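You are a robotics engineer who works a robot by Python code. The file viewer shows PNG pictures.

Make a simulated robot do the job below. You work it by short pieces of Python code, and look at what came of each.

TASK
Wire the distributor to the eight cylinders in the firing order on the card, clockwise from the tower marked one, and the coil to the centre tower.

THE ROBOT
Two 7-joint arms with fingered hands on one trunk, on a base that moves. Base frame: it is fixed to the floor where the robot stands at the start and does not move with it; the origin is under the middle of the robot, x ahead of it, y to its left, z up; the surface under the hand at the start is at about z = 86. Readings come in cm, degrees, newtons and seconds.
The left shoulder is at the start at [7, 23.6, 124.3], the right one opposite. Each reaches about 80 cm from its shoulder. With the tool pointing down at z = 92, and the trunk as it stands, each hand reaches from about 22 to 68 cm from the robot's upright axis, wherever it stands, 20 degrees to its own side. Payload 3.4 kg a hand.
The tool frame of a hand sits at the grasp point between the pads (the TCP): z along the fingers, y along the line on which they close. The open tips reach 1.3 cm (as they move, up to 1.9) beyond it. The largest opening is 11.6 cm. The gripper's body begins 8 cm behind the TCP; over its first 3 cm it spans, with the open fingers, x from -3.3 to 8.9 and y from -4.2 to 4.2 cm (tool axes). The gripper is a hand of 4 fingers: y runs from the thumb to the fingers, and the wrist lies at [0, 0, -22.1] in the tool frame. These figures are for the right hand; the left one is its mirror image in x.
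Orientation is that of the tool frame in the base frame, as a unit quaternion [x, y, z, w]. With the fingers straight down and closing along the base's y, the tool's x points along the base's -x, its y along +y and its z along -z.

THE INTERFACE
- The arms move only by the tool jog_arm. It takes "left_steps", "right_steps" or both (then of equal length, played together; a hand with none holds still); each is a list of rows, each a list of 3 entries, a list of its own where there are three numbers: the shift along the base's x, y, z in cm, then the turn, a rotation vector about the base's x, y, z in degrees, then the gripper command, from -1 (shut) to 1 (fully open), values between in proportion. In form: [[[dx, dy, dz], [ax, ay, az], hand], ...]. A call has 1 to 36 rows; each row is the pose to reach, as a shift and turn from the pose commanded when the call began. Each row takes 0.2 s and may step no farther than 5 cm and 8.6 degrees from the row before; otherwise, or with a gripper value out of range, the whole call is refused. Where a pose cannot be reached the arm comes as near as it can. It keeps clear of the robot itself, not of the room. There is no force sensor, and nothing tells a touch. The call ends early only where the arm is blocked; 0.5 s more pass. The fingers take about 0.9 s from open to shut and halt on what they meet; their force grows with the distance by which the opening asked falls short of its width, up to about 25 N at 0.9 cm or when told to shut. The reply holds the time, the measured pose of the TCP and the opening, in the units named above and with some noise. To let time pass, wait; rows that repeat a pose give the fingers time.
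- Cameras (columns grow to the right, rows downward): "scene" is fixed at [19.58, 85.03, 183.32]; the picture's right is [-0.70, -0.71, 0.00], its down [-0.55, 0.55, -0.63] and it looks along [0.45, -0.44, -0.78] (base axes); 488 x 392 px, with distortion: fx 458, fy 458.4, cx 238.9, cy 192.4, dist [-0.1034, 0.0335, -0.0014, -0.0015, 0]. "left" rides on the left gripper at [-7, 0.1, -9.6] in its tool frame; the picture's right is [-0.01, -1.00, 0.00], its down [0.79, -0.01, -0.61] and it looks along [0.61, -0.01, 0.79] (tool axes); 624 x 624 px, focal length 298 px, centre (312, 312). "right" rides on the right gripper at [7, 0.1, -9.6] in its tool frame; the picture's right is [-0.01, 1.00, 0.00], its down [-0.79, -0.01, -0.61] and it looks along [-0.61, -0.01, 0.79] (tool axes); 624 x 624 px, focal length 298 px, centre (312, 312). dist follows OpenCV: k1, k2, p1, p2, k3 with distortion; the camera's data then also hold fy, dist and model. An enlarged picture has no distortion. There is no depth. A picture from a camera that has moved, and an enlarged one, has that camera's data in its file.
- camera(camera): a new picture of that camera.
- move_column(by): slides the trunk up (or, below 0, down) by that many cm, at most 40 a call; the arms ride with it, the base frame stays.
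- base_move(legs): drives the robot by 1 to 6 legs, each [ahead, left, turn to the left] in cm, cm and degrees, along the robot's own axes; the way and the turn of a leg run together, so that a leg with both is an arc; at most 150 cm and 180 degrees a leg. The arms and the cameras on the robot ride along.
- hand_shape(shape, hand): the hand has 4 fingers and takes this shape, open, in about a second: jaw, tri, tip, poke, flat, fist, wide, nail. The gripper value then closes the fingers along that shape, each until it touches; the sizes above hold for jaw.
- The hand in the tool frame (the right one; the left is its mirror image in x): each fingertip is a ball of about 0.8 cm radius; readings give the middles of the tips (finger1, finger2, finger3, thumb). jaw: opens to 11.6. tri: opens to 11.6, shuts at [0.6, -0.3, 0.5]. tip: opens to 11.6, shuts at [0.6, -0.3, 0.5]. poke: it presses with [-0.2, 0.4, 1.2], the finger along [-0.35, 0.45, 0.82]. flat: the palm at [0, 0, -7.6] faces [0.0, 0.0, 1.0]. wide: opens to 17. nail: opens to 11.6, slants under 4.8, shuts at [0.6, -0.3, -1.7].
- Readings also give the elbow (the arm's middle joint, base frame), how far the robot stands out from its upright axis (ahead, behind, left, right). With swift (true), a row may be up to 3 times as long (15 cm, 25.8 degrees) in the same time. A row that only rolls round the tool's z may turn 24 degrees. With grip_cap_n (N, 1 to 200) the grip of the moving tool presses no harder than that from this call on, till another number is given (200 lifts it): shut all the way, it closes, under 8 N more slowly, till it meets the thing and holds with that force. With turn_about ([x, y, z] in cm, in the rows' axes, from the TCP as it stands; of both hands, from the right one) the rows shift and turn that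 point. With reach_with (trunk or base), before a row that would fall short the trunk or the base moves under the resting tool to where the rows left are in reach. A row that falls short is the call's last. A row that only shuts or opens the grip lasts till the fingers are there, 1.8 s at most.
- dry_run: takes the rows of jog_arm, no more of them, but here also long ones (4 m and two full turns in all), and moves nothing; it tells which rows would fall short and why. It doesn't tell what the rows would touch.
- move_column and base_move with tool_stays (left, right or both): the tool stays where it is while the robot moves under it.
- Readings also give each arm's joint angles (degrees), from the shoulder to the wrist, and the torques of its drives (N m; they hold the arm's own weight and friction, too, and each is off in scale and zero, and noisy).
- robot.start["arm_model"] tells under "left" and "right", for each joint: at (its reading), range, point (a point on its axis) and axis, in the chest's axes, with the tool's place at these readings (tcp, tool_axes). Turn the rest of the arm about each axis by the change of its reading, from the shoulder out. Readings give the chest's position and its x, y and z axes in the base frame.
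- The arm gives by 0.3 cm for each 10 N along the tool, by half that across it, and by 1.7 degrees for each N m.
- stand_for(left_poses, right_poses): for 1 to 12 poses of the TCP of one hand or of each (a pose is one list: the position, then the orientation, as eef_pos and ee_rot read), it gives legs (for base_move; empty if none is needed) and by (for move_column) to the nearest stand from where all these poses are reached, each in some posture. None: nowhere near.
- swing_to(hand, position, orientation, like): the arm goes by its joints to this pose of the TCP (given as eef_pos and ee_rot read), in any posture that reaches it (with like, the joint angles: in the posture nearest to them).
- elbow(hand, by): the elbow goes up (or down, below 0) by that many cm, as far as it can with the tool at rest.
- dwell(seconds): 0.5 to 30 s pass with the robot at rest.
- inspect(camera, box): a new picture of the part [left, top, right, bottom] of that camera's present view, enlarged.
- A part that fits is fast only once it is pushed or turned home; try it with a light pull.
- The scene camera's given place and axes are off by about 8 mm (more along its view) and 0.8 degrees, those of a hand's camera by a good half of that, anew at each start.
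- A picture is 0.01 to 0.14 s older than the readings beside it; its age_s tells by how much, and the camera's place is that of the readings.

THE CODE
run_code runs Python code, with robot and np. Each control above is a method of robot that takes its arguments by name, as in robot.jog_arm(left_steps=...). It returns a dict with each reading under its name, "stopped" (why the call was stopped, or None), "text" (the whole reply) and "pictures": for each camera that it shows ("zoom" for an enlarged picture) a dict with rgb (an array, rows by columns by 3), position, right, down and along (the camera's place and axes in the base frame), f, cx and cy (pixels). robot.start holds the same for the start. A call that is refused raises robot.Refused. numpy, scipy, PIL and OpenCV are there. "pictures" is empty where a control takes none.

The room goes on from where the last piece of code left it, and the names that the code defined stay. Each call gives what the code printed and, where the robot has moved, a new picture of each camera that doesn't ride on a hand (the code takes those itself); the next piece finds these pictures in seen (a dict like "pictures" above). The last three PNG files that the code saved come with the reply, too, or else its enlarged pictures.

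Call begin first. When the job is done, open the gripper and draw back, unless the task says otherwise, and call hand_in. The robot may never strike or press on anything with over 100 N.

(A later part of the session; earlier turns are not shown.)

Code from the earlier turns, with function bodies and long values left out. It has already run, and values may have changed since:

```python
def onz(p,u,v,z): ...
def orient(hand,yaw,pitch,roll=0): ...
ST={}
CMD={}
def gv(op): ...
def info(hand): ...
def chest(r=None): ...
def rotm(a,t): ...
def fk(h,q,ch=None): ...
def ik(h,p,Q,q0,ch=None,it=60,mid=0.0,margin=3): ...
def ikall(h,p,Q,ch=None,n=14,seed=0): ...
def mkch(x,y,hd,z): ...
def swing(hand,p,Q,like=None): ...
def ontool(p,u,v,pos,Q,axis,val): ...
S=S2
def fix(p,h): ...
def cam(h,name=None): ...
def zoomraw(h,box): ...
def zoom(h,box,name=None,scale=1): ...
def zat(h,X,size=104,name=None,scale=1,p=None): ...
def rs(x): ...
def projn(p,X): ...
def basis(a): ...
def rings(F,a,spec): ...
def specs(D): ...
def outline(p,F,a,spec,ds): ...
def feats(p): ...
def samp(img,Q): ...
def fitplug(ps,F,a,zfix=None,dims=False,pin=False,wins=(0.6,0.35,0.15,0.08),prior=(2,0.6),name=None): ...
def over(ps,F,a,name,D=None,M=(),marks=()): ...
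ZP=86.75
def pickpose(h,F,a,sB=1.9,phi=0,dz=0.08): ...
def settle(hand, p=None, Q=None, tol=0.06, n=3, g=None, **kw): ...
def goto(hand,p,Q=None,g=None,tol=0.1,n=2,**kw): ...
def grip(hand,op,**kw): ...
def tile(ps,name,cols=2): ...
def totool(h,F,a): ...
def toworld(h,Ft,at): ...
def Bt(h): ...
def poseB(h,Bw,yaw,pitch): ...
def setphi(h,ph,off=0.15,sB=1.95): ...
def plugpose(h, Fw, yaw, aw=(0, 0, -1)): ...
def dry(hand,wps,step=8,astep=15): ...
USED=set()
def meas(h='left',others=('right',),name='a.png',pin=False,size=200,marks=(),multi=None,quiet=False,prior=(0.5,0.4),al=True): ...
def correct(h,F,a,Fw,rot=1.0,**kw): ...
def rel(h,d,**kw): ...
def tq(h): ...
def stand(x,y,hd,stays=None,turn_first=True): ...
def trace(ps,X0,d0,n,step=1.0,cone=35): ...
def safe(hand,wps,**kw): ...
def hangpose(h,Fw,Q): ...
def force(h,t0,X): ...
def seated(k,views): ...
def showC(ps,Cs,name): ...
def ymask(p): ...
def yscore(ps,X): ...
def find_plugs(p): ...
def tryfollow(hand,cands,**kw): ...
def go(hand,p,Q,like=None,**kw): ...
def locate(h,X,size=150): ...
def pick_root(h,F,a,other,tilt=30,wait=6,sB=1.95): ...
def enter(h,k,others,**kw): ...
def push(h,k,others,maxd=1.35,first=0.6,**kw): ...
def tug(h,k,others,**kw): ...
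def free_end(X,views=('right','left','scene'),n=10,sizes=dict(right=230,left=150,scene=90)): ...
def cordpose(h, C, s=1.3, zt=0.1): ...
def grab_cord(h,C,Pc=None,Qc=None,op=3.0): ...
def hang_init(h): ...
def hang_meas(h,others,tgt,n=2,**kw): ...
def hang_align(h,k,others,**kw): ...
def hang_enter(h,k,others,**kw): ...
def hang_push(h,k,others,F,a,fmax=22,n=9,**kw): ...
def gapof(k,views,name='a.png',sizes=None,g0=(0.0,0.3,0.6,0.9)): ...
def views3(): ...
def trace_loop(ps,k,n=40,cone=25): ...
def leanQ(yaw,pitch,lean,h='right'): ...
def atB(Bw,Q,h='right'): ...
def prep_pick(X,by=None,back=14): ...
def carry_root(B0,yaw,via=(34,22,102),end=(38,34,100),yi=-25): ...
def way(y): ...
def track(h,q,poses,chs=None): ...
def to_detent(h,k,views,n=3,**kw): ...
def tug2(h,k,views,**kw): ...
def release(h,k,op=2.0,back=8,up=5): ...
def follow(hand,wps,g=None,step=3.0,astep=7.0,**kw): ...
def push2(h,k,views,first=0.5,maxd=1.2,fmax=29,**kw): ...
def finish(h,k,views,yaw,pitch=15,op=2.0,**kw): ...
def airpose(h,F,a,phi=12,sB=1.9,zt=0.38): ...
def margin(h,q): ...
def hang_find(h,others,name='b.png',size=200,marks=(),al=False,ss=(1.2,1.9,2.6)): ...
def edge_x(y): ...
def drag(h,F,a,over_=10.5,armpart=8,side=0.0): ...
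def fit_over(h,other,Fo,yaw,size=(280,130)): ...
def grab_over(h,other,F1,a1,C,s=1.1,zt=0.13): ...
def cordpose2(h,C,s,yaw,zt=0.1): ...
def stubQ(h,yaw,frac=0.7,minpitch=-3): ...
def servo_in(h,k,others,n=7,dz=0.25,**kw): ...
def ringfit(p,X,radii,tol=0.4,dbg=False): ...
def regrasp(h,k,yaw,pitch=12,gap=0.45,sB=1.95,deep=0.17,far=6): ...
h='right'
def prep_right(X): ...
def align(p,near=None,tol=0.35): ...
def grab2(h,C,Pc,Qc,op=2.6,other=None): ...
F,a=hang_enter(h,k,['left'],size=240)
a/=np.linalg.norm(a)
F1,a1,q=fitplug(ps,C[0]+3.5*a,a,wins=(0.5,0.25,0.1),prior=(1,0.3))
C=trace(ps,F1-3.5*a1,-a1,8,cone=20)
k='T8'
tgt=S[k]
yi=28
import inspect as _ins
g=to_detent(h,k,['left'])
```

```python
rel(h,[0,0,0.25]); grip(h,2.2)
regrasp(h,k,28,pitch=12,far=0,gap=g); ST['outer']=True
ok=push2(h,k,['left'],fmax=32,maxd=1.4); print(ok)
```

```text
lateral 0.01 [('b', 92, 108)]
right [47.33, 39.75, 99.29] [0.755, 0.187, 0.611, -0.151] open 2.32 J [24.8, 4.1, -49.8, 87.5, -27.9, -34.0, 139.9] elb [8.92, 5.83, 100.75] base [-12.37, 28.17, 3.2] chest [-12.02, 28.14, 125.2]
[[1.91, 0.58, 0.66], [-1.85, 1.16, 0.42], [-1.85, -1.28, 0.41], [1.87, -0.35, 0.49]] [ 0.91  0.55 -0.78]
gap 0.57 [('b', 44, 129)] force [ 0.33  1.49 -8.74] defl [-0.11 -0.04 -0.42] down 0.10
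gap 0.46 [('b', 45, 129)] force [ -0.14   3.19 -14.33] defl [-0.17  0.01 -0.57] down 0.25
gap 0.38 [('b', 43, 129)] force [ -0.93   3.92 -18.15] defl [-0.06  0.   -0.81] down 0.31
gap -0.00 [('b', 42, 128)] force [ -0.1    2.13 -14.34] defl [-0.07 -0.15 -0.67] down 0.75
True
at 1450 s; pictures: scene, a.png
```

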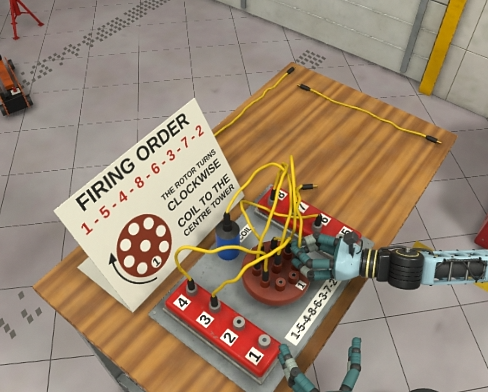

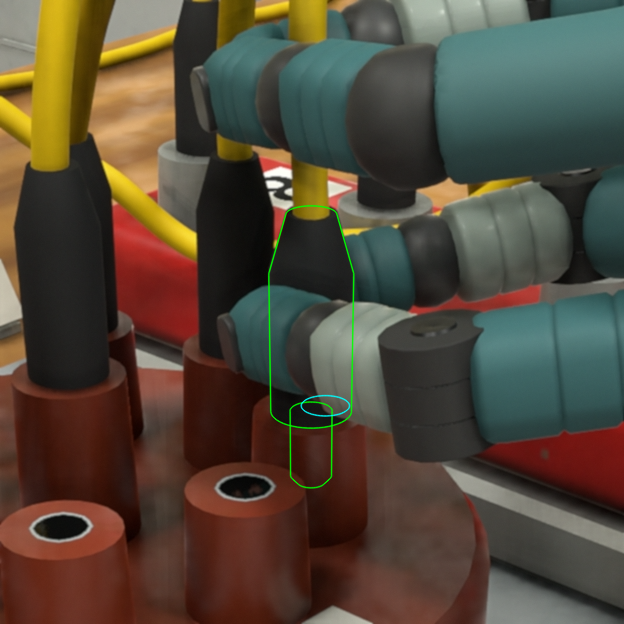

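```python
print(tug2(h,k,['left']))
grip(h,2.8); USED.add(k)
Qi=CMD[h][1]; d=Qi.apply([0,0,1]); d[2]=0; d/=np.linalg.norm(d)
rel(h,-2.0*d+[0,0,0.3],step=0.7)
rel(h,-3*d+[0,0,0.5],step=1)
z=zat('left',tgt+[0,0,1.5],104); p=cam('right'); tile([z,p],'b.png')
```

```text
tug: gap 0.00 force [ 0.9  -1.2  11.33]
True
at 1457 s; pictures: scene, a.png, b.png
```

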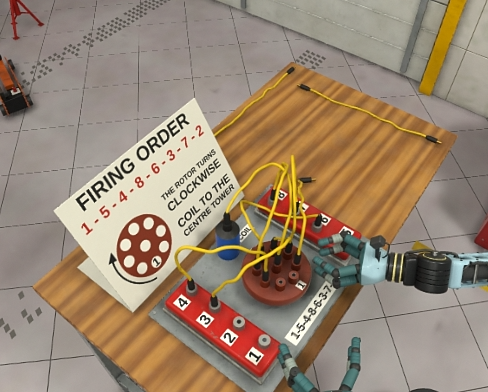

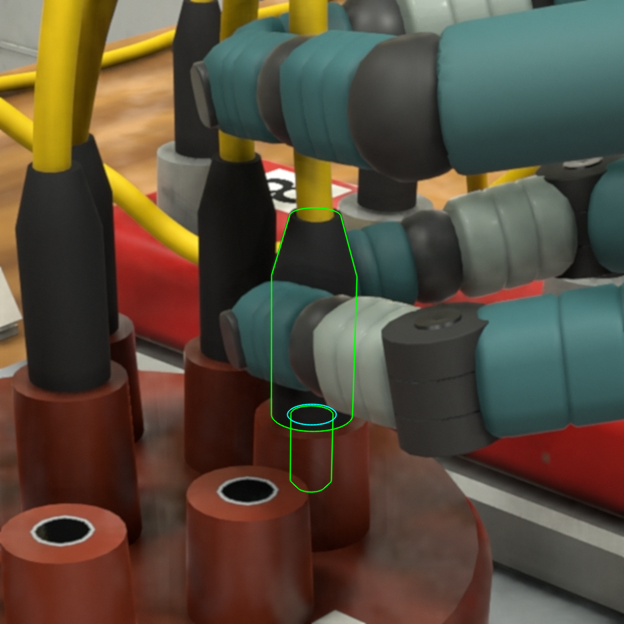

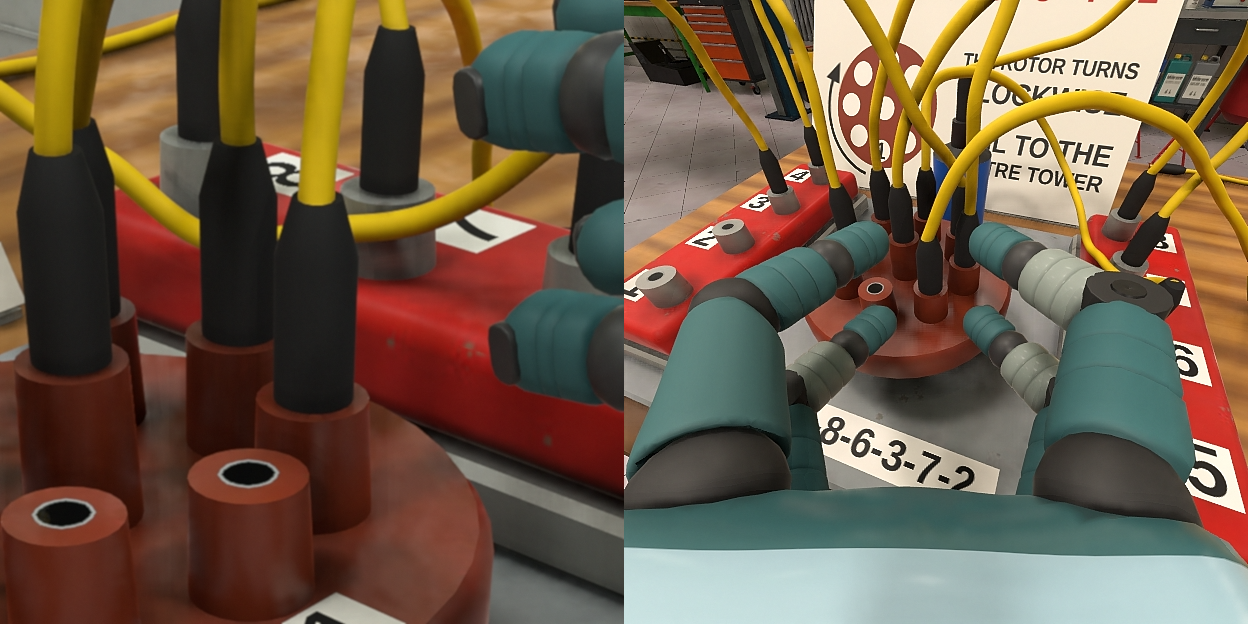

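```python
ST['k']=None; ST['outer']=False
rel(h,-7*d+[0,0,3],step=1.5)
info('right'); info('left')
ps=[zat('scene',[56,22,92],150),cam('right'),cam('left')]
tile(ps,'b.png',cols=3)
```

```text
right [36.79, 34.13, 102.43] [0.754, 0.187, 0.612, -0.151] open 2.84 J [10.3, 19.5, -52.0, 119.7, -29.0, -46.1, 137.9] elb [3.17, -1.75, 99.49] base [-12.37, 28.17, 3.2] chest [-12.08, 28.17, 125.16]
left [30.04, 54.16, 100.7] [0.249, 0.689, -0.23, 0.64] open 11.59 J [-32.8, 31.7, 16.1, 119.9, 117.9, -39.9, 5.8] elb [-17.45, 66.67, 104.59] base [-12.37, 28.17, 3.2] chest [-12.08, 28.17, 125.16]
at 1458 s; pictures: scene
```

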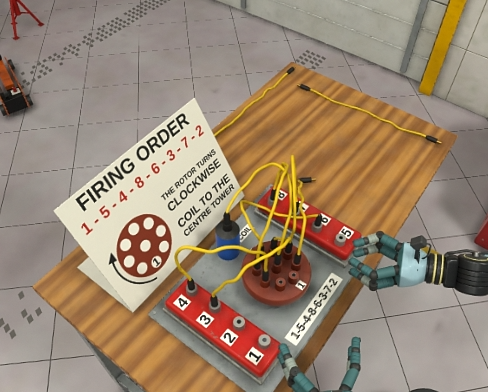

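View b.png

```text
The path b.png is not an absolute path, it should start with `/`. Maybe you meant /b.png?
```

```python
import os; print(os.getcwd())
tile(ps,'c.png',cols=2)
```

```text
/workdir/runs/start0
at 1458 s; pictures: c.png
```

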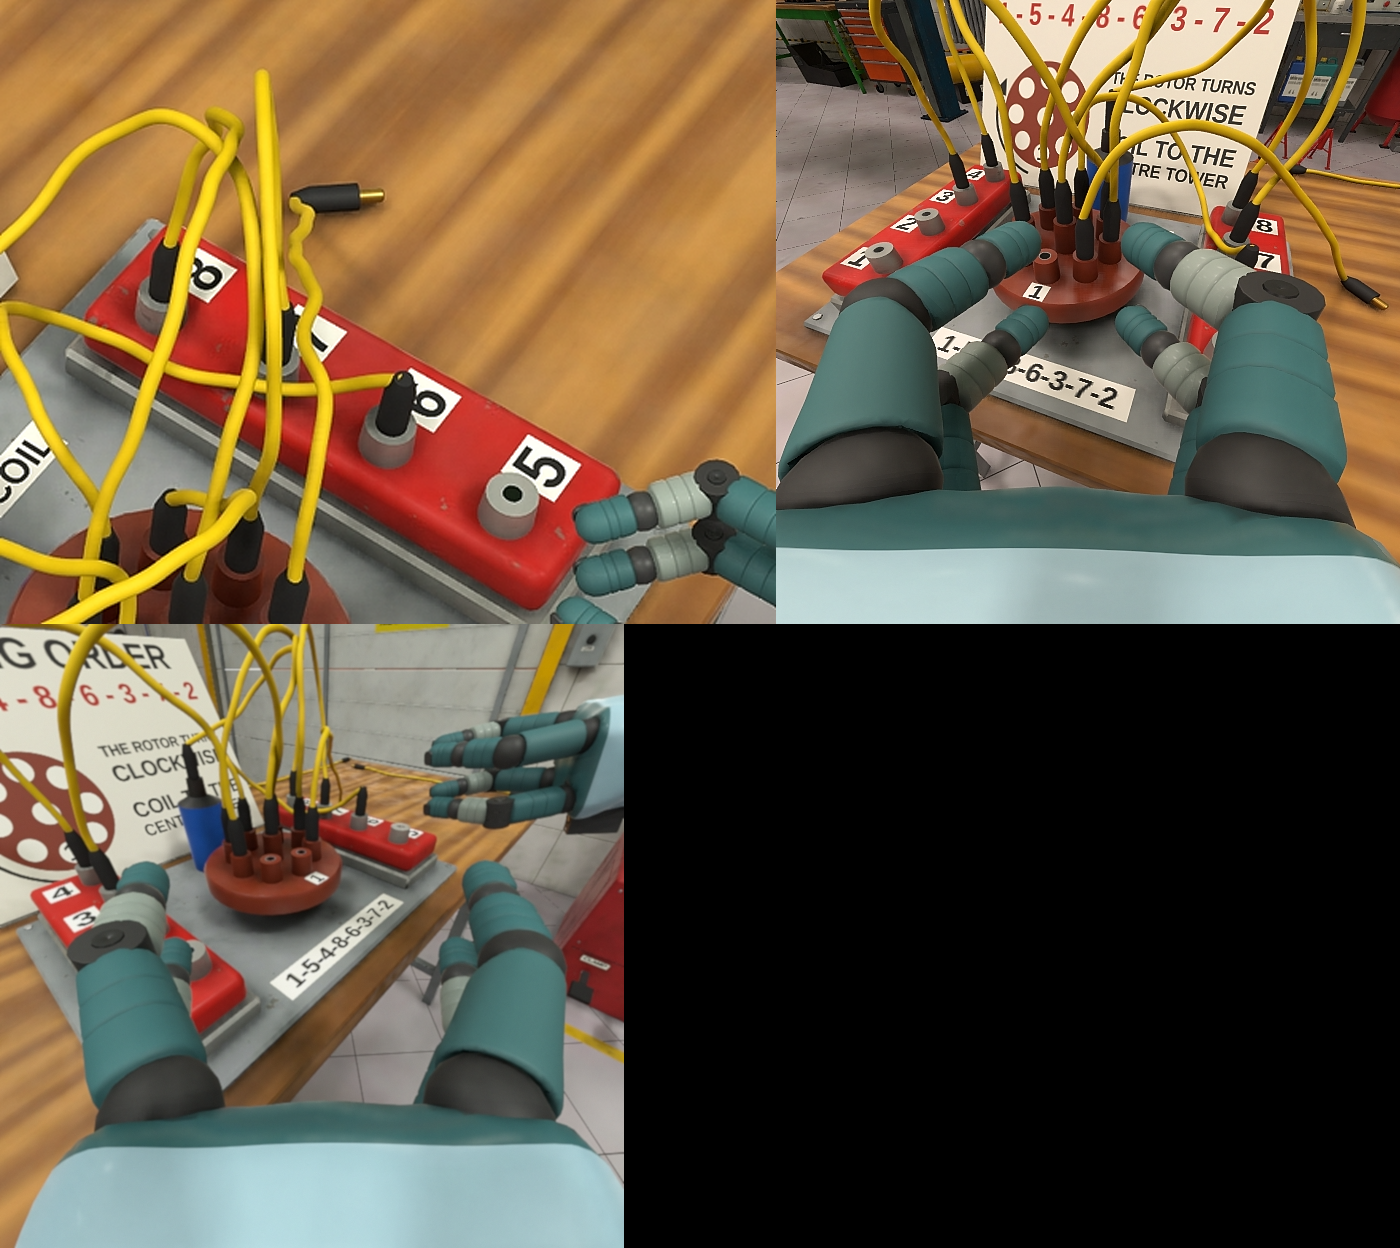

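```python
X=onz(ps[0],330,196,ZP); print(X)
pz=[zat('right',X+[0,2,4],200),zat('scene',X+[0,2,4],90),zat('left',X+[0,2,4],104)]
o=[t for p in pz[:2] for t in find_plugs(p) if np.linalg.norm(t[0]-X)<9]; print(o)
F,a,q=fitplug(pz[:2],o[0][0],o[0][1]); print(F,a,q)
C=trace(pz[:2],F-3.5*a,[-0.2,0.5,0.8],14); print(C)
showC(pz,[C],'b.png'); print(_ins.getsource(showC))
```

```text
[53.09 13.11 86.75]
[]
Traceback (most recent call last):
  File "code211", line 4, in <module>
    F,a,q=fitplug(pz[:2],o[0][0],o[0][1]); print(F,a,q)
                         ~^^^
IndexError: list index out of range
at 1458 s; pictures: 3024_zoom.png, 3026_zoom.png, 3028_zoom.png
```

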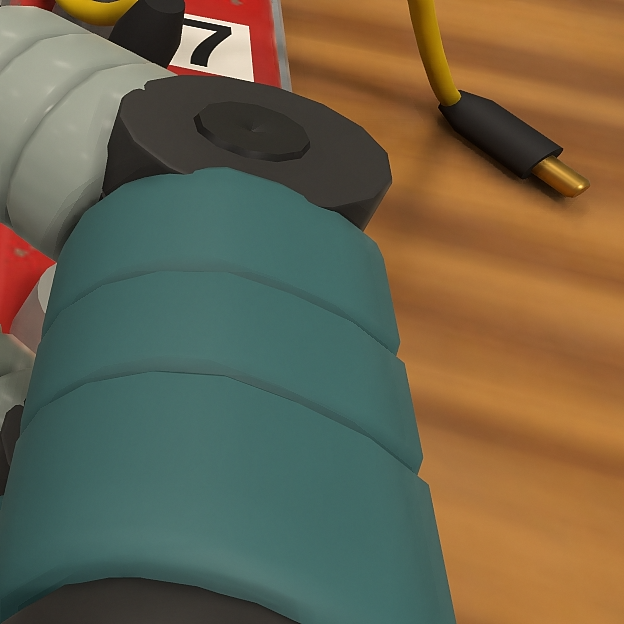

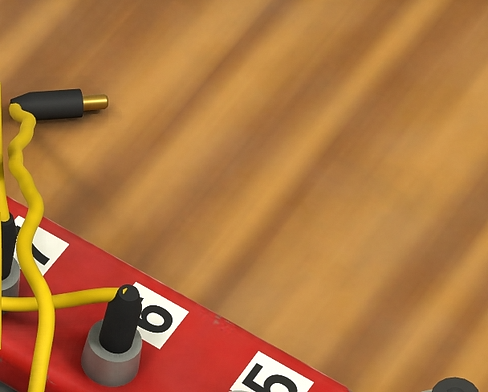

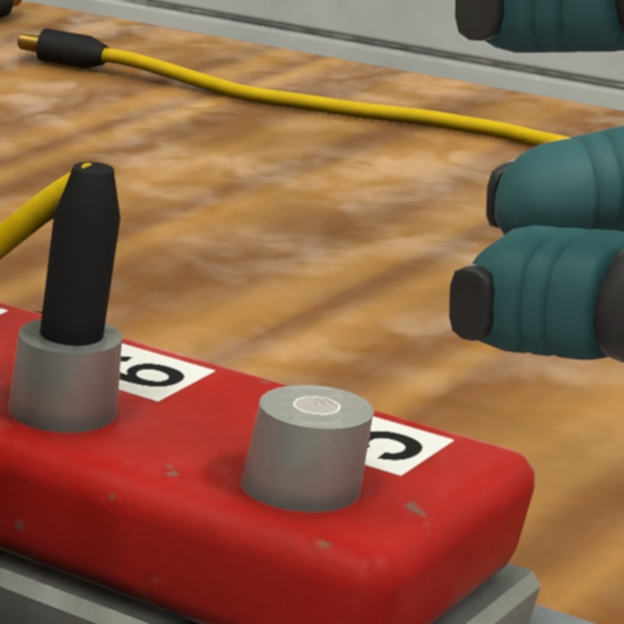

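```python
X=onz(ps[0],330/1.592,196/1.592,ZP); print(X)
pz=[zat('right',X+[0,2,5],240),zat('scene',X+[0,2,4],90)]
o=[t for p in pz[:2] for t in find_plugs(p) if np.linalg.norm(t[0]-X)<9]; print(o)
F,a,q=fitplug(pz[:2],o[0][0],o[0][1]); print(F,a,q)
C=trace(pz[:2],F-3.5*a,[-0.2,0.5,0.8],14); print(C)
showC(pz,[C],'b.png')
print(dry('left',[([19,54,106],orient('left',-40,8))]))
print(dry('right',[([31,14,104],orient('right',75,15))]))
```

```text
[65.33 14.31 86.75]
[(array([64.26, 13.49, 86.75]), array([-0.63, -0.78, -0.  ]), 0.8014705882352942), (array([64.22, 13.29, 86.75]), array([-0.65, -0.76, -0.  ]), 0.775)]
[64.45 13.22 86.54] [-0.57 -0.82 -0.06] [('b', 109, 137), ('b', 88, 120)]
[[66.43 16.09 86.76]
 [65.94 16.59 87.47]
 [65.48 17.11 88.19]
 [65.05 17.66 88.91]
 [64.34 18.04 89.49]
 [63.85 18.53 90.22]
 [63.46 19.04 90.98]
 [63.1  19.58 91.74]
 [62.82 20.17 92.5 ]
 [62.39 20.74 93.2 ]
 [61.9  21.32 93.86]
 [61.44 21.94 94.49]
 [61.04 22.56 95.16]
 [60.62 23.2  95.8 ]
 [60.2  23.85 96.44]]
every row is in reach
every row is in reach
at 1458 s; pictures: scene, b.png
```

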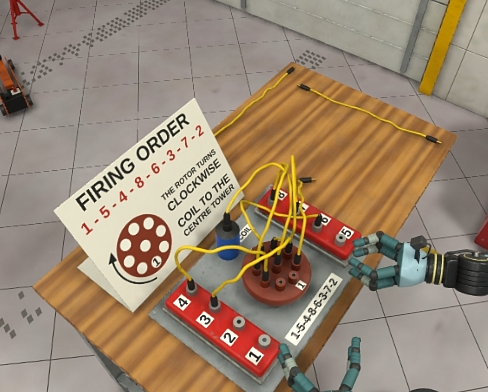

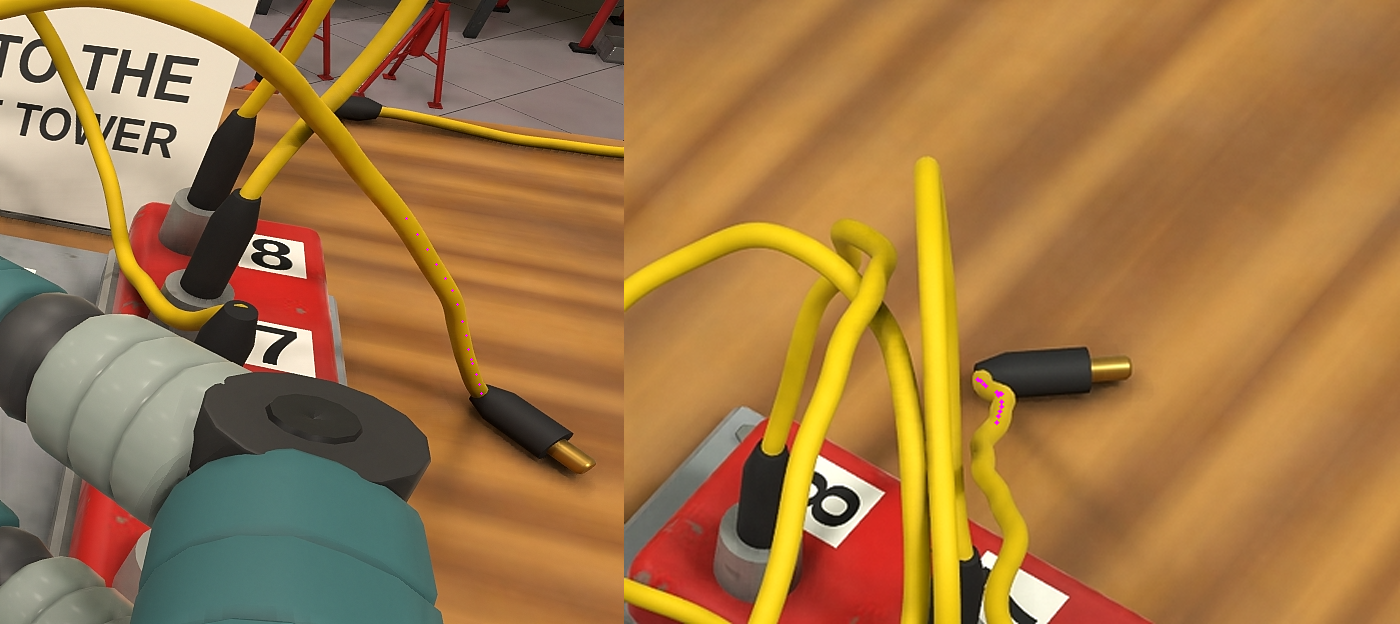

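```python
safe('left',[([19,54,106],orient('left',-40,8))])
safe('right',[([31,24,104],orient('right',45,15)),([31,14,104],orient('right',75,15))])
info('left'); info('right')
for yw in (95,105,115):
    Pc,Qc=cordpose2('right',C,1.6,yw); print(yw,Pc)
    r=robot.stand_for(right_poses=[[list(map(float,Pc)),list(map(float,Qc.as_quat()))]]); print(r['text'])
print(ST['r']['text'][-1500:])
```

```text
left [19.06, 54.09, 105.98] [0.259, 0.708, -0.223, 0.618] open 11.59 J [-58.0, 18.3, 38.0, 141.9, 118.4, -50.6, 9.7] elb [-27.57, 61.18, 109.65] base [-12.37, 28.17, 3.2] chest [-12.19, 28.07, 125.11]
right [31.08, 13.8, 104.07] [0.628, 0.482, 0.485, -0.373] open 2.86 J [54.5, 84.7, -82.7, 116.9, -9.0, 35.5, 160.3] elb [2.14, -21.95, 122.36] base [-12.37, 28.17, 3.2] chest [-12.19, 28.07, 125.11]
cord dir [-0.52  0.49  0.7 ] approach [ 0.23  0.87 -0.44]
95 [64.64 17.74 89.27]
Traceback (most recent call last):
  File "code213", line 6, in <module>
    r=robot.stand_for(right_poses=[[list(map(float,Pc)),list(map(float,Qc.as_quat()))]]); print(r['text'])
Refused: a pose must be a list of 7 entries
at 1462 s; pictures: scene
```

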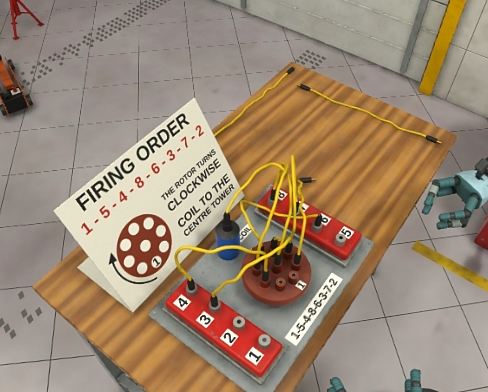

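```python
for yw in (95,105,115):
    Pc,Qc=cordpose2('right',C,1.6,yw); print(yw,Pc)
    r=robot.stand_for(right_poses=[list(map(float,Pc))+list(map(float,Qc.as_quat()))]); print(r['text'])
print(ST['r']['text'][-1800:])
```

```text
cord dir [-0.52  0.49  0.7 ] approach [ 0.23  0.87 -0.44]
95 [64.64 17.74 89.27]
legs: [[22.5, 0.0, 0.0]]
by: -10.0
cord dir [-0.52  0.49  0.7 ] approach [ 0.07  0.84 -0.53]
105 [64.66 17.75 89.28]
legs: [[22.5, -7.5, 0.0]]
by: -10.0
cord dir [-0.52  0.49  0.7 ] approach [-0.1   0.78 -0.62]
115 [64.67 17.75 89.29]
legs: [[30.0, -7.5, 0.0]]
by: 0.0
time_s: 1462.2
left_eef_pos: [19.06, 54.09, 105.98]
left_ee_rot: [0.259, 0.708, -0.223, 0.618]
left_opening: 11.59
left_shape: jaw
left_fingertips: [[-1.85, 6.61, 0.49], [1.9, 6.65, 0.48], [1.92, -6.58, 0.57], [-1.94, -6.63, 0.48]]
left_joint angles: [-58.0, 18.3, 38.0, 141.9, 118.4, -50.6, 9.7]
left_joint torques: [-2.66, 2.54, 2.59, 4.2, 0.62, 0.25, -0.02]
left_elbow: [-27.57, 61.18, 109.65]
right_eef_pos: [31.08, 13.8, 104.07]
right_ee_rot: [0.628, 0.482, 0.485, -0.373]
right_opening: 2.86
right_shape: jaw
right_fingertips: [[1.89, 2.31, 0.47], [-1.84, 2.4, 0.49], [-1.93, -2.24, 0.38], [1.77, -2.13, 0.5]]
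right_joint angles: [54.5, 84.7, -82.7, 116.9, -9.0, 35.5, 160.3]
right_joint torques: [9.17, 5.22, 5.63, 2.04, 0.56, 0.35, -0.04]
right_elbow: [2.14, -21.95, 122.36]
right joints allow a turn about the tool's z of: [10.0, -340.0]
trunk travel left (down, up): [-75.9, 18.1]
robot x, y, heading: [-12.37, 28.17, 3.2]
stands out: [47.3, 26.3, 44.8, 57.0]
chest position: [-12.19, 28.07, 125.11]
chest axes: [[0.9985, 0.0555, -0.0008], [-0.0555, 0.9985, 0.0004], [0.0008, -0.0003, 1.0]]
at 1462 s; pictures: scene
```

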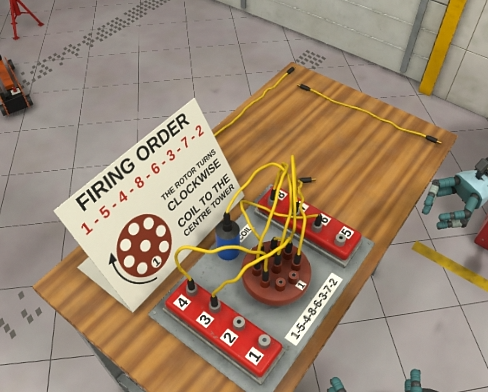

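```python
for b in [(10,3,15),(12,6,15),(13,8,10)]:
  for yw in (100,112):
    Pc,Qc=cordpose2('right',C,1.6,yw)
    o=ikall('right',Pc,Qc,ch=mkch(*b,125),n=8)
    print(b,yw,[(round(x[0]),x[1].round(0).tolist()) for x in o[:3]])
```

```text
cord dir [-0.52  0.49  0.7 ] approach [ 0.15  0.86 -0.49]
(10, 3, 15) 100 [(32, [75.0, 30.0, -115.0, 76.0, 13.0, 13.0, 116.0]), (17, [83.0, 25.0, -130.0, 76.0, -129.0, -17.0, -91.0]), (5, [19.0, -1.0, -11.0, 76.0, -124.0, 62.0, 167.0])]
cord dir [-0.52  0.49  0.7 ] approach [-0.05  0.8  -0.6 ]
(10, 3, 15) 112 [(26, [81.0, 23.0, -121.0, 64.0, -7.0, 30.0, 143.0]), (3, [91.0, 14.0, -144.0, 64.0, -147.0, -32.0, -60.0])]
cord dir [-0.52  0.49  0.7 ] approach [ 0.15  0.86 -0.49]
(12, 6, 15) 100 [(33, [74.0, 37.0, -114.0, 85.0, 14.0, 11.0, 112.0]), (19, [83.0, 33.0, -128.0, 85.0, -127.0, -15.0, -98.0]), (6, [12.0, -0.0, -7.0, 85.0, -125.0, 67.0, 166.0])]
cord dir [-0.52  0.49  0.7 ] approach [-0.05  0.8  -0.6 ]
(12, 6, 15) 112 [(24, [83.0, 30.0, -123.0, 75.0, -5.0, 26.0, 140.0]), (3, [94.0, 21.0, -144.0, 75.0, -145.0, -29.0, -66.0])]
cord dir [-0.52  0.49  0.7 ] approach [ 0.15  0.86 -0.49]
(13, 8, 10) 100 [(32, [75.0, 33.0, -115.0, 83.0, 10.0, 13.0, 115.0]), (16, [85.0, 28.0, -131.0, 84.0, -129.0, -17.0, -95.0]), (6, [14.0, 1.0, -12.0, 83.0, -122.0, 67.0, 166.0])]
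cord dir [-0.52  0.49  0.7 ] approach [-0.05  0.8  -0.6 ]
(13, 8, 10) 112 [(25, [82.0, 26.0, -122.0, 73.0, -8.0, 28.0, 141.0]), (3, [93.0, 16.0, -144.0, 73.0, -147.0, -31.0, -65.0])]
at 1462 s; pictures: none, as the robot has not moved
```

```python
stand(10,3,15)
h='right'
Pc,Qc=cordpose2(h,C,1.6,105)
safe(h,[(Pc-Qc.apply([0,0,9]),Qc)],step=2,astep=6); info(h)
F,a,pz=free_end(F)
C=trace(pz,F-3.5*a,[-0.5,0.5,0.7],12); print(C)
showC(pz[:2],[C],'b.png')
```

```text
base [10.05, 2.75, 15.2] L [35.24, 34.46, 105.99] R [55.31, -2.48, 104.03]
cord dir [-0.52  0.49  0.7 ] approach [ 0.07  0.84 -0.53]
right [63.8, 10.34, 94.07] [0.44, 0.756, 0.438, -0.208] open 2.86 J [73.3, 48.0, -102.0, 90.2, -38.3, 22.5, 160.0] elb [46.3, -31.09, 118.84] base [10.06, 2.75, 15.2] chest [10.22, 2.68, 125.22]
(array([64.39, 13.15, 86.75]), array([-0.63, -0.78, -0.  ]), 0.8666666666666667)
(array([64.41, 13.3 , 86.75]), array([-0.63, -0.77, -0.  ]), 0.8532110091743119)
(array([64.22, 13.29, 86.75]), array([-0.65, -0.76,  0.  ]), 0.775)
plug [64.33 13.21 86.75] [-0.63 -0.78 -0.01] [('b', 96, 109), ('b', 103, 120), ('b', 94, 120)]
[[66.54 15.92 86.79]
 [66.04 16.42 87.5 ]
 [65.59 16.92 88.24]
 [65.16 17.48 88.95]
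 [64.71 17.98 89.69]
 [64.28 18.53 90.4 ]
 [63.81 18.98 91.16]
 [63.35 19.48 91.9 ]
 [63.27 20.11 92.67]
 [62.97 20.73 93.39]
 [62.57 21.33 94.09]
 [61.81 21.74 94.59]
 [61.21 22.29 95.17]]
at 1468 s; pictures: scene, b.png
```

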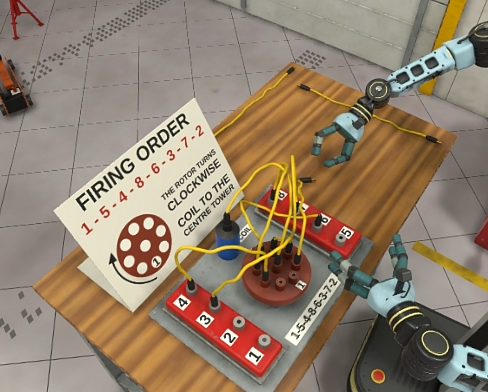

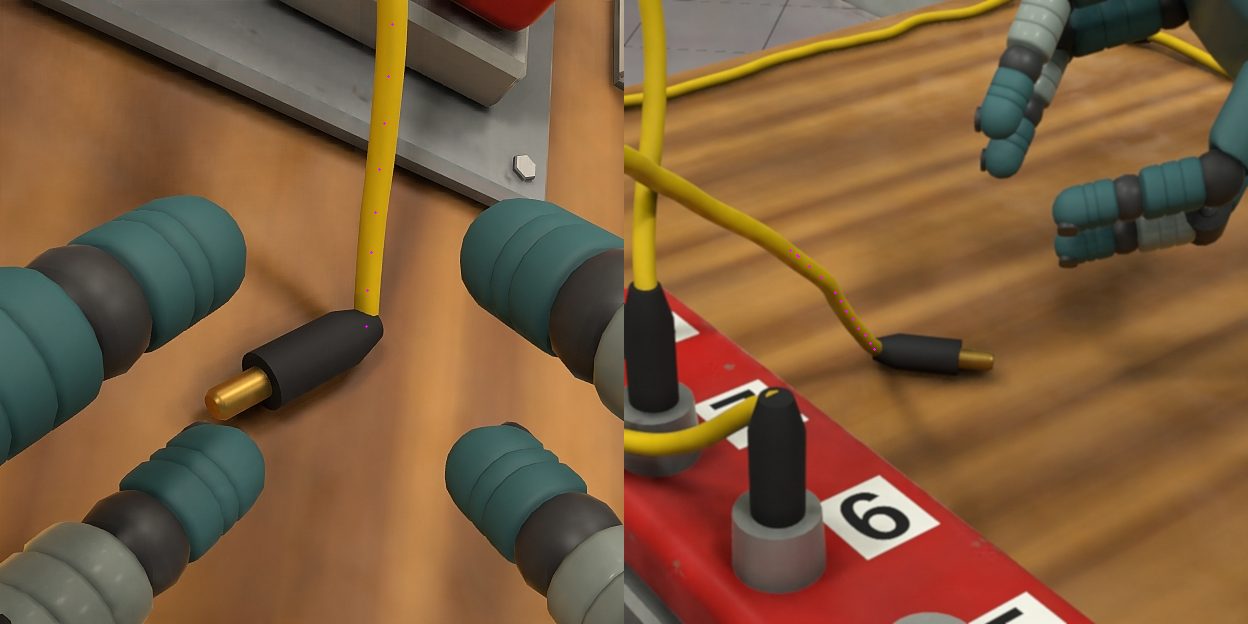

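```python
Pc,Qc=cordpose2(h,C,1.8,118)
for yy in (-2.1,2.1): print(Pc+Qc.apply([-1.9,yy,0.47]))
print(dry(h,[(Pc-Qc.apply([0,0,7]),Qc),(Pc,Qc)]))
grab2(h,C,Pc,Qc,op=2.4); info(h)
```

```text
cord dir [-0.44  0.52  0.73] approach [-0.23  0.72 -0.65]
[63.78 16.12 87.43]
[67.41 18.06 88.26]
every row is in reach
err in tool [ 0.16 -0.08 -0.05]
[[1.93, 1.14, 0.61], [-1.83, 1.11, 0.68], [-1.87, -0.92, 0.63], [1.88, -0.79, 0.62]]
right [64.73, 17.72, 89.67] [0.434, 0.799, 0.287, -0.3] open 0.01 J [74.0, 16.9, -105.5, 48.0, -31.7, 51.4, 163.1] elb [48.93, -16.79, 116.9] base [10.06, 2.74, 15.2] chest [10.19, 2.78, 125.15]
at 1477 s; pictures: scene, b.png
```

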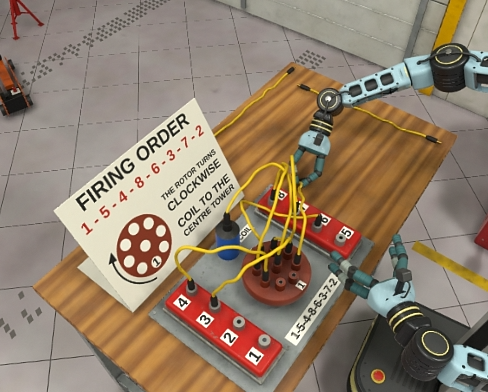

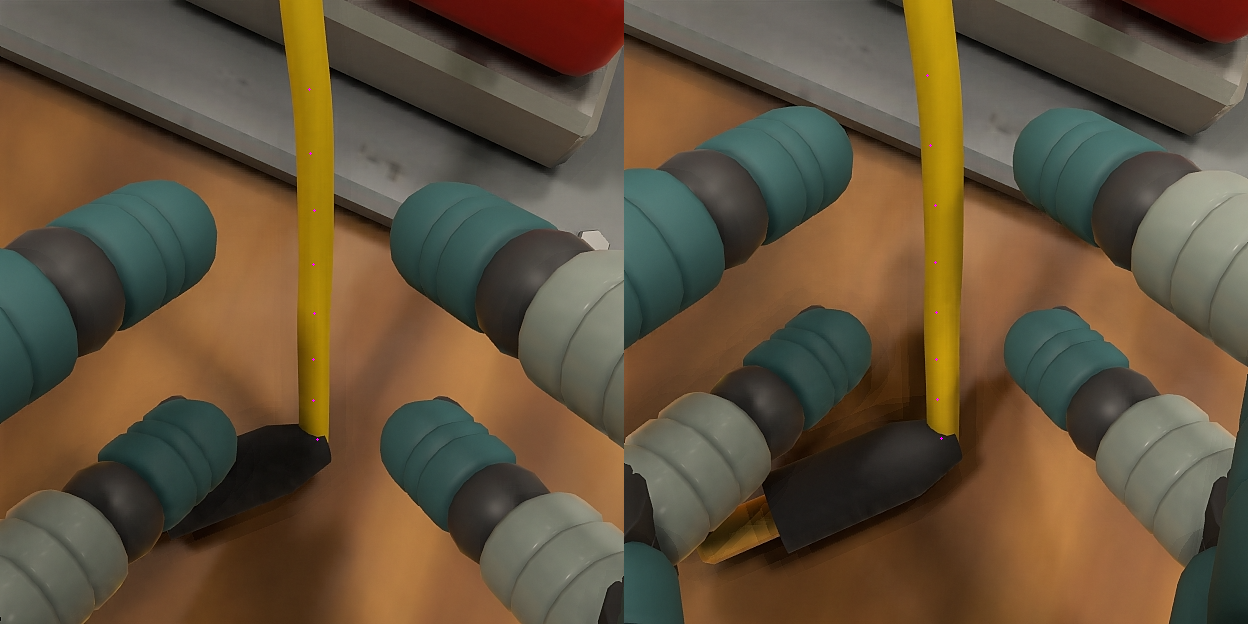

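```python
safe(h,[(Pc+[-0.5,0.3,5],Qc),([60,17,101],orient(h,105,20)),([55,18,105],orient(h,85,8))],step=1.5,astep=4); info(h)
hang_init(h); hang_find(h,['left'],size=240)
print(ST['r'][h+'_fingertips'])
```

```text
right [55.04, 17.98, 105.11] [0.557, 0.509, 0.483, -0.444] open 0.01 J [60.9, 50.1, -88.1, 111.3, 6.2, 7.4, 147.6] elb [44.41, -32.23, 115.62] base [10.06, 2.74, 15.2] chest [10.14, 2.72, 125.17]
hang [55.06 18.09 97.86] [ 0.01  0.12 -0.99] [('b', 61, 96), ('b', 119, 130)] joint in tool [-3.78  0.01  0.23]
[[2.01, 1.08, 0.59], [-1.83, 1.04, 0.56], [-1.9, -0.85, 0.56], [1.98, -0.63, 0.59]]
at 1481 s; pictures: scene, b.png
```

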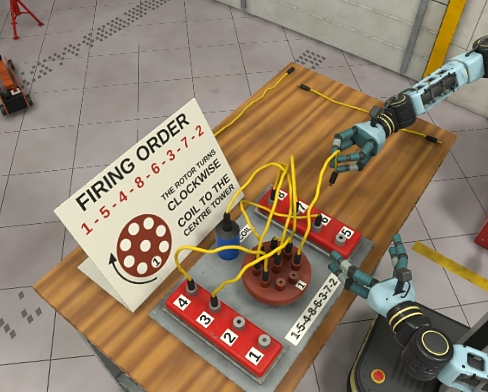

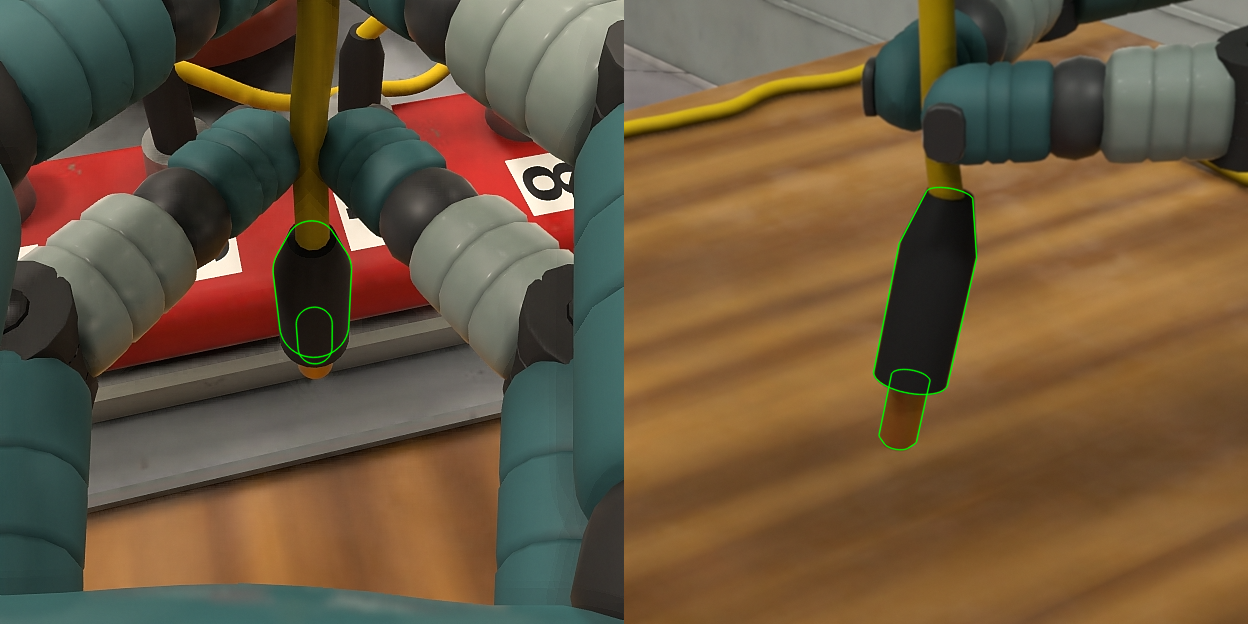

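```python
stand(0,8,8,stays='right')
safe(h,[([45,20,106.5],orient(h,62,6))],step=1.5,astep=4)
stand(-11,20,0,stays='right')
safe(h,[([35,27,107],orient(h,35,6))],step=1.5,astep=4); info(h); info('left')
tile([cam('left'),cam('right')],'b.png')
```

```text
base [-0.09, 7.8, 7.7] L [29.22, 36.41, 106.0] R [55.14, 18.0, 105.16]
base [-10.72, 20.12, 0.2] L [22.17, 44.51, 105.95] R [45.25, 20.09, 106.34]
right [34.88, 26.96, 106.98] [0.707, 0.224, 0.639, -0.201] open 0.01 J [11.5, 21.4, -54.5, 126.2, -24.6, -41.1, 133.5] elb [3.25, -11.46, 99.66] base [-10.72, 20.12, 0.2] chest [-10.54, 20.32, 125.2]
left [22.01, 44.51, 105.96] [0.278, 0.701, -0.24, 0.612] open 11.59 J [-58.1, 18.3, 38.1, 141.9, 118.4, -50.6, 9.7] elb [-24.04, 53.96, 109.59] base [-10.72, 20.12, 0.2] chest [-10.54, 20.32, 125.2]
at 1499 s; pictures: scene, b.png
```

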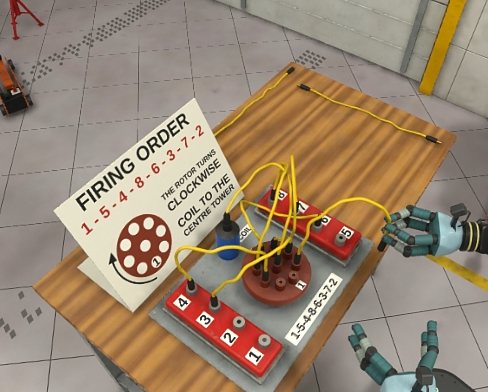

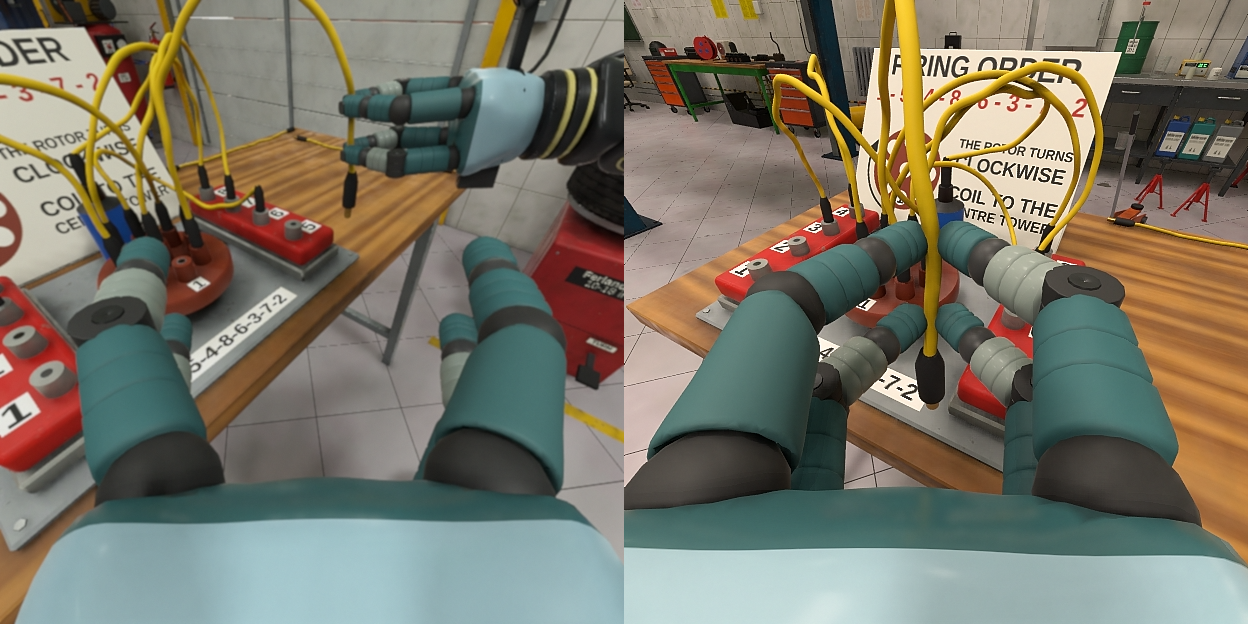

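```python
stand(-18,38,0,stays='right')
safe('left',[([22,72,106],orient('left',-50,8))])
safe(h,[([30,42,106],orient(h,15,6))],step=1.5,astep=4)
stand(-18,56,0,stays='right')
safe(h,[([35,54,106],orient(h,15,6))],step=1.5,astep=4); info(h); info('left')
tile([cam('left'),cam('right')],'b.png')
```

```text
base [-17.4, 38.09, 0.2] L [14.88, 62.36, 106.0] R [34.86, 26.98, 106.96]
base [-18.62, 56.59, 0.3] L [21.07, 90.48, 106.07] R [30.15, 42.78, 105.9]
right [34.91, 54.01, 106.12] [0.737, 0.097, 0.663, -0.085] open 0.01 J [8.2, 17.7, -42.8, 120.1, -34.9, -45.5, 139.3] elb [-5.62, 26.41, 99.38] base [-18.62, 56.57, 0.3] chest [-18.54, 56.36, 125.27]
left [21.08, 90.52, 106.05] [0.316, 0.685, -0.277, 0.595] open 11.59 J [-35.5, 36.7, 40.1, 113.2, 126.3, -65.8, 12.6] elb [-22.04, 97.4, 107.03] base [-18.62, 56.57, 0.3] chest [-18.54, 56.36, 125.27]
at 1517 s; pictures: scene, b.png
```

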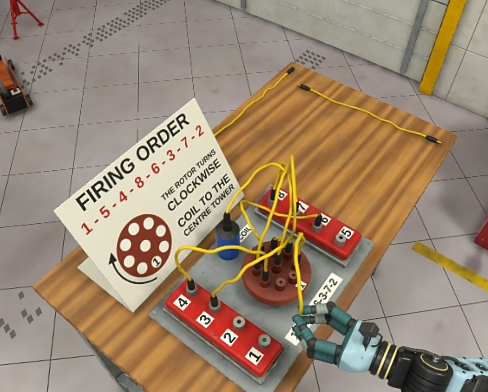

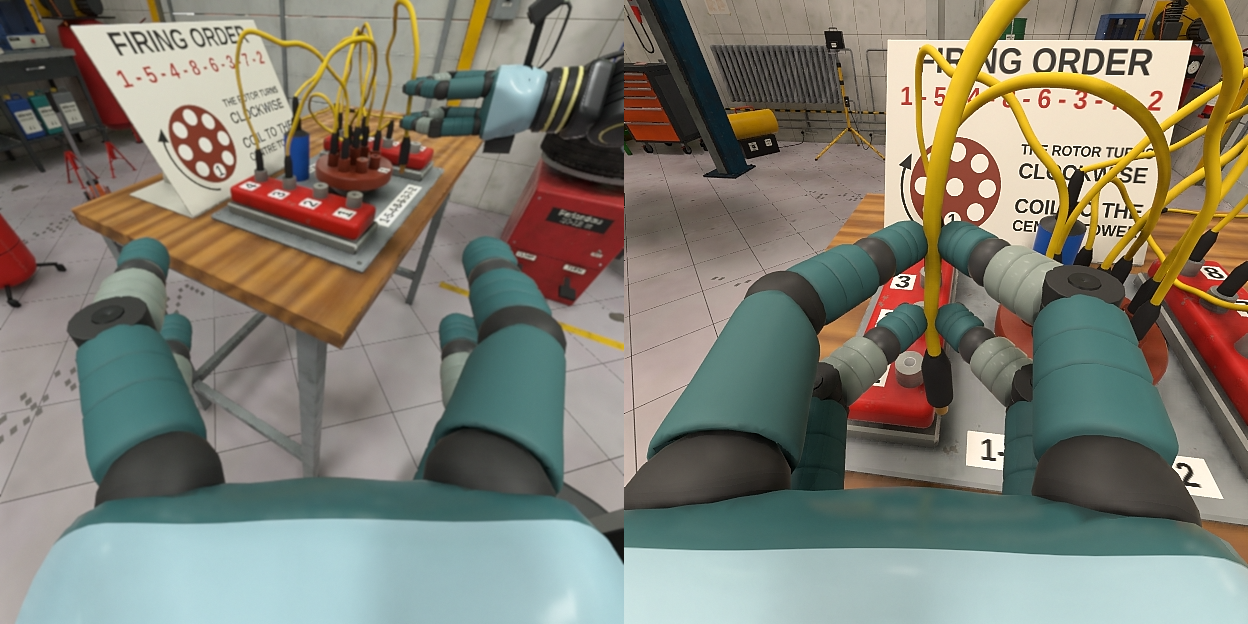

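```python
stand(-13,58,0,stays='right')
k='c2'; tgt=S[k]; ST['k']=k; ST['outer']=False
ok=tryfollow('left',[[([32,92,104],orient('left',-62,6)),([41,83,99],orient('left',-76,4))],[([32,92,104],orient('left',-62,6)),([39,83,99],orient('left',-70,4))]]); info('left')
Qi=orient(h,22,6)
safe(h,[hangpose(h,tgt+[-3,-1,4.5],Qi),hangpose(h,tgt+[0,0,2.8],Qi)],step=1.2,astep=4); info(h)
robot.dwell(seconds=1.5)
hang_find(h,['left'],size=240,marks=[tgt],al=True)
```

```text
base [-12.85, 57.36, 0.6] L [26.6, 92.13, 106.15] R [34.92, 53.97, 105.99]
left [40.96, 83.0, 98.96] [0.448, 0.577, -0.418, 0.539] open 11.59 J [26.0, 34.6, -9.0, 57.5, 121.4, -87.1, -5.7] elb [6.07, 96.67, 105.85] base [-12.86, 57.36, 0.6] chest [-12.68, 57.75, 125.25]
right [46.53, 58.34, 104.02] [0.73, 0.143, 0.657, -0.127] open 0.01 J [18.8, 15.4, -43.4, 103.8, -26.3, -33.6, 138.6] elb [4.96, 28.75, 100.5] base [-12.86, 57.36, 0.6] chest [-12.6, 57.69, 125.26]
hang [46.54 58.35 96.66] [-0.02 -0.01 -1.  ] [('b', 65, 105), ('b', 116, 135)] joint in tool [-3.84 -0.02  0.49]
at 1527 s; pictures: scene, b.png
```

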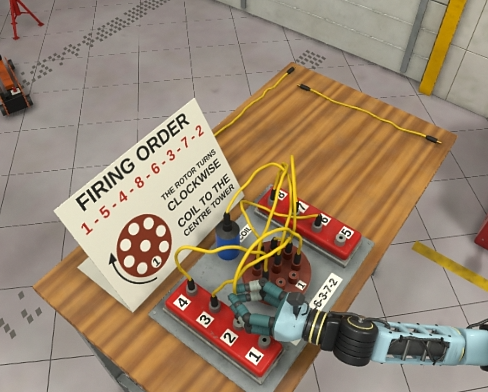

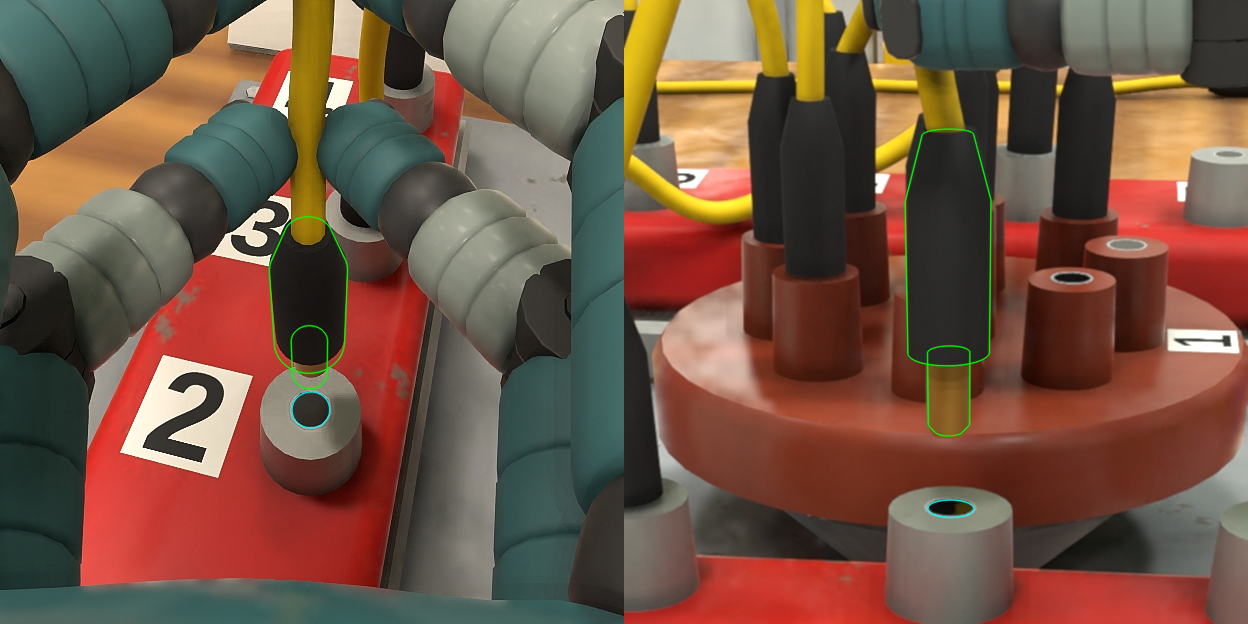

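```python
robot.dwell(seconds=3)
F,a=hang_enter(h,k,['left'],size=240)
```

```text
joint err [0.13 0.1  2.9 ] tip err [0.12 0.03 1.5 ] a [-0.   -0.01 -1.  ]
joint err [ 0.04 -0.08  1.77] tip err [ 0.07 -0.12  0.37] a [ 0.01 -0.01 -1.  ]
joint err [0.06 0.05 1.83] tip err [0.08 0.01 0.43] a [ 0.   -0.01 -1.  ]
face err [-0.02 -0.03  1.02] a [ 0.01  0.02 -1.  ] force [ 0.36  1.   -5.36] defl [ 0.05 -0.08 -0.19]
at 1539 s; pictures: scene, a.png
```

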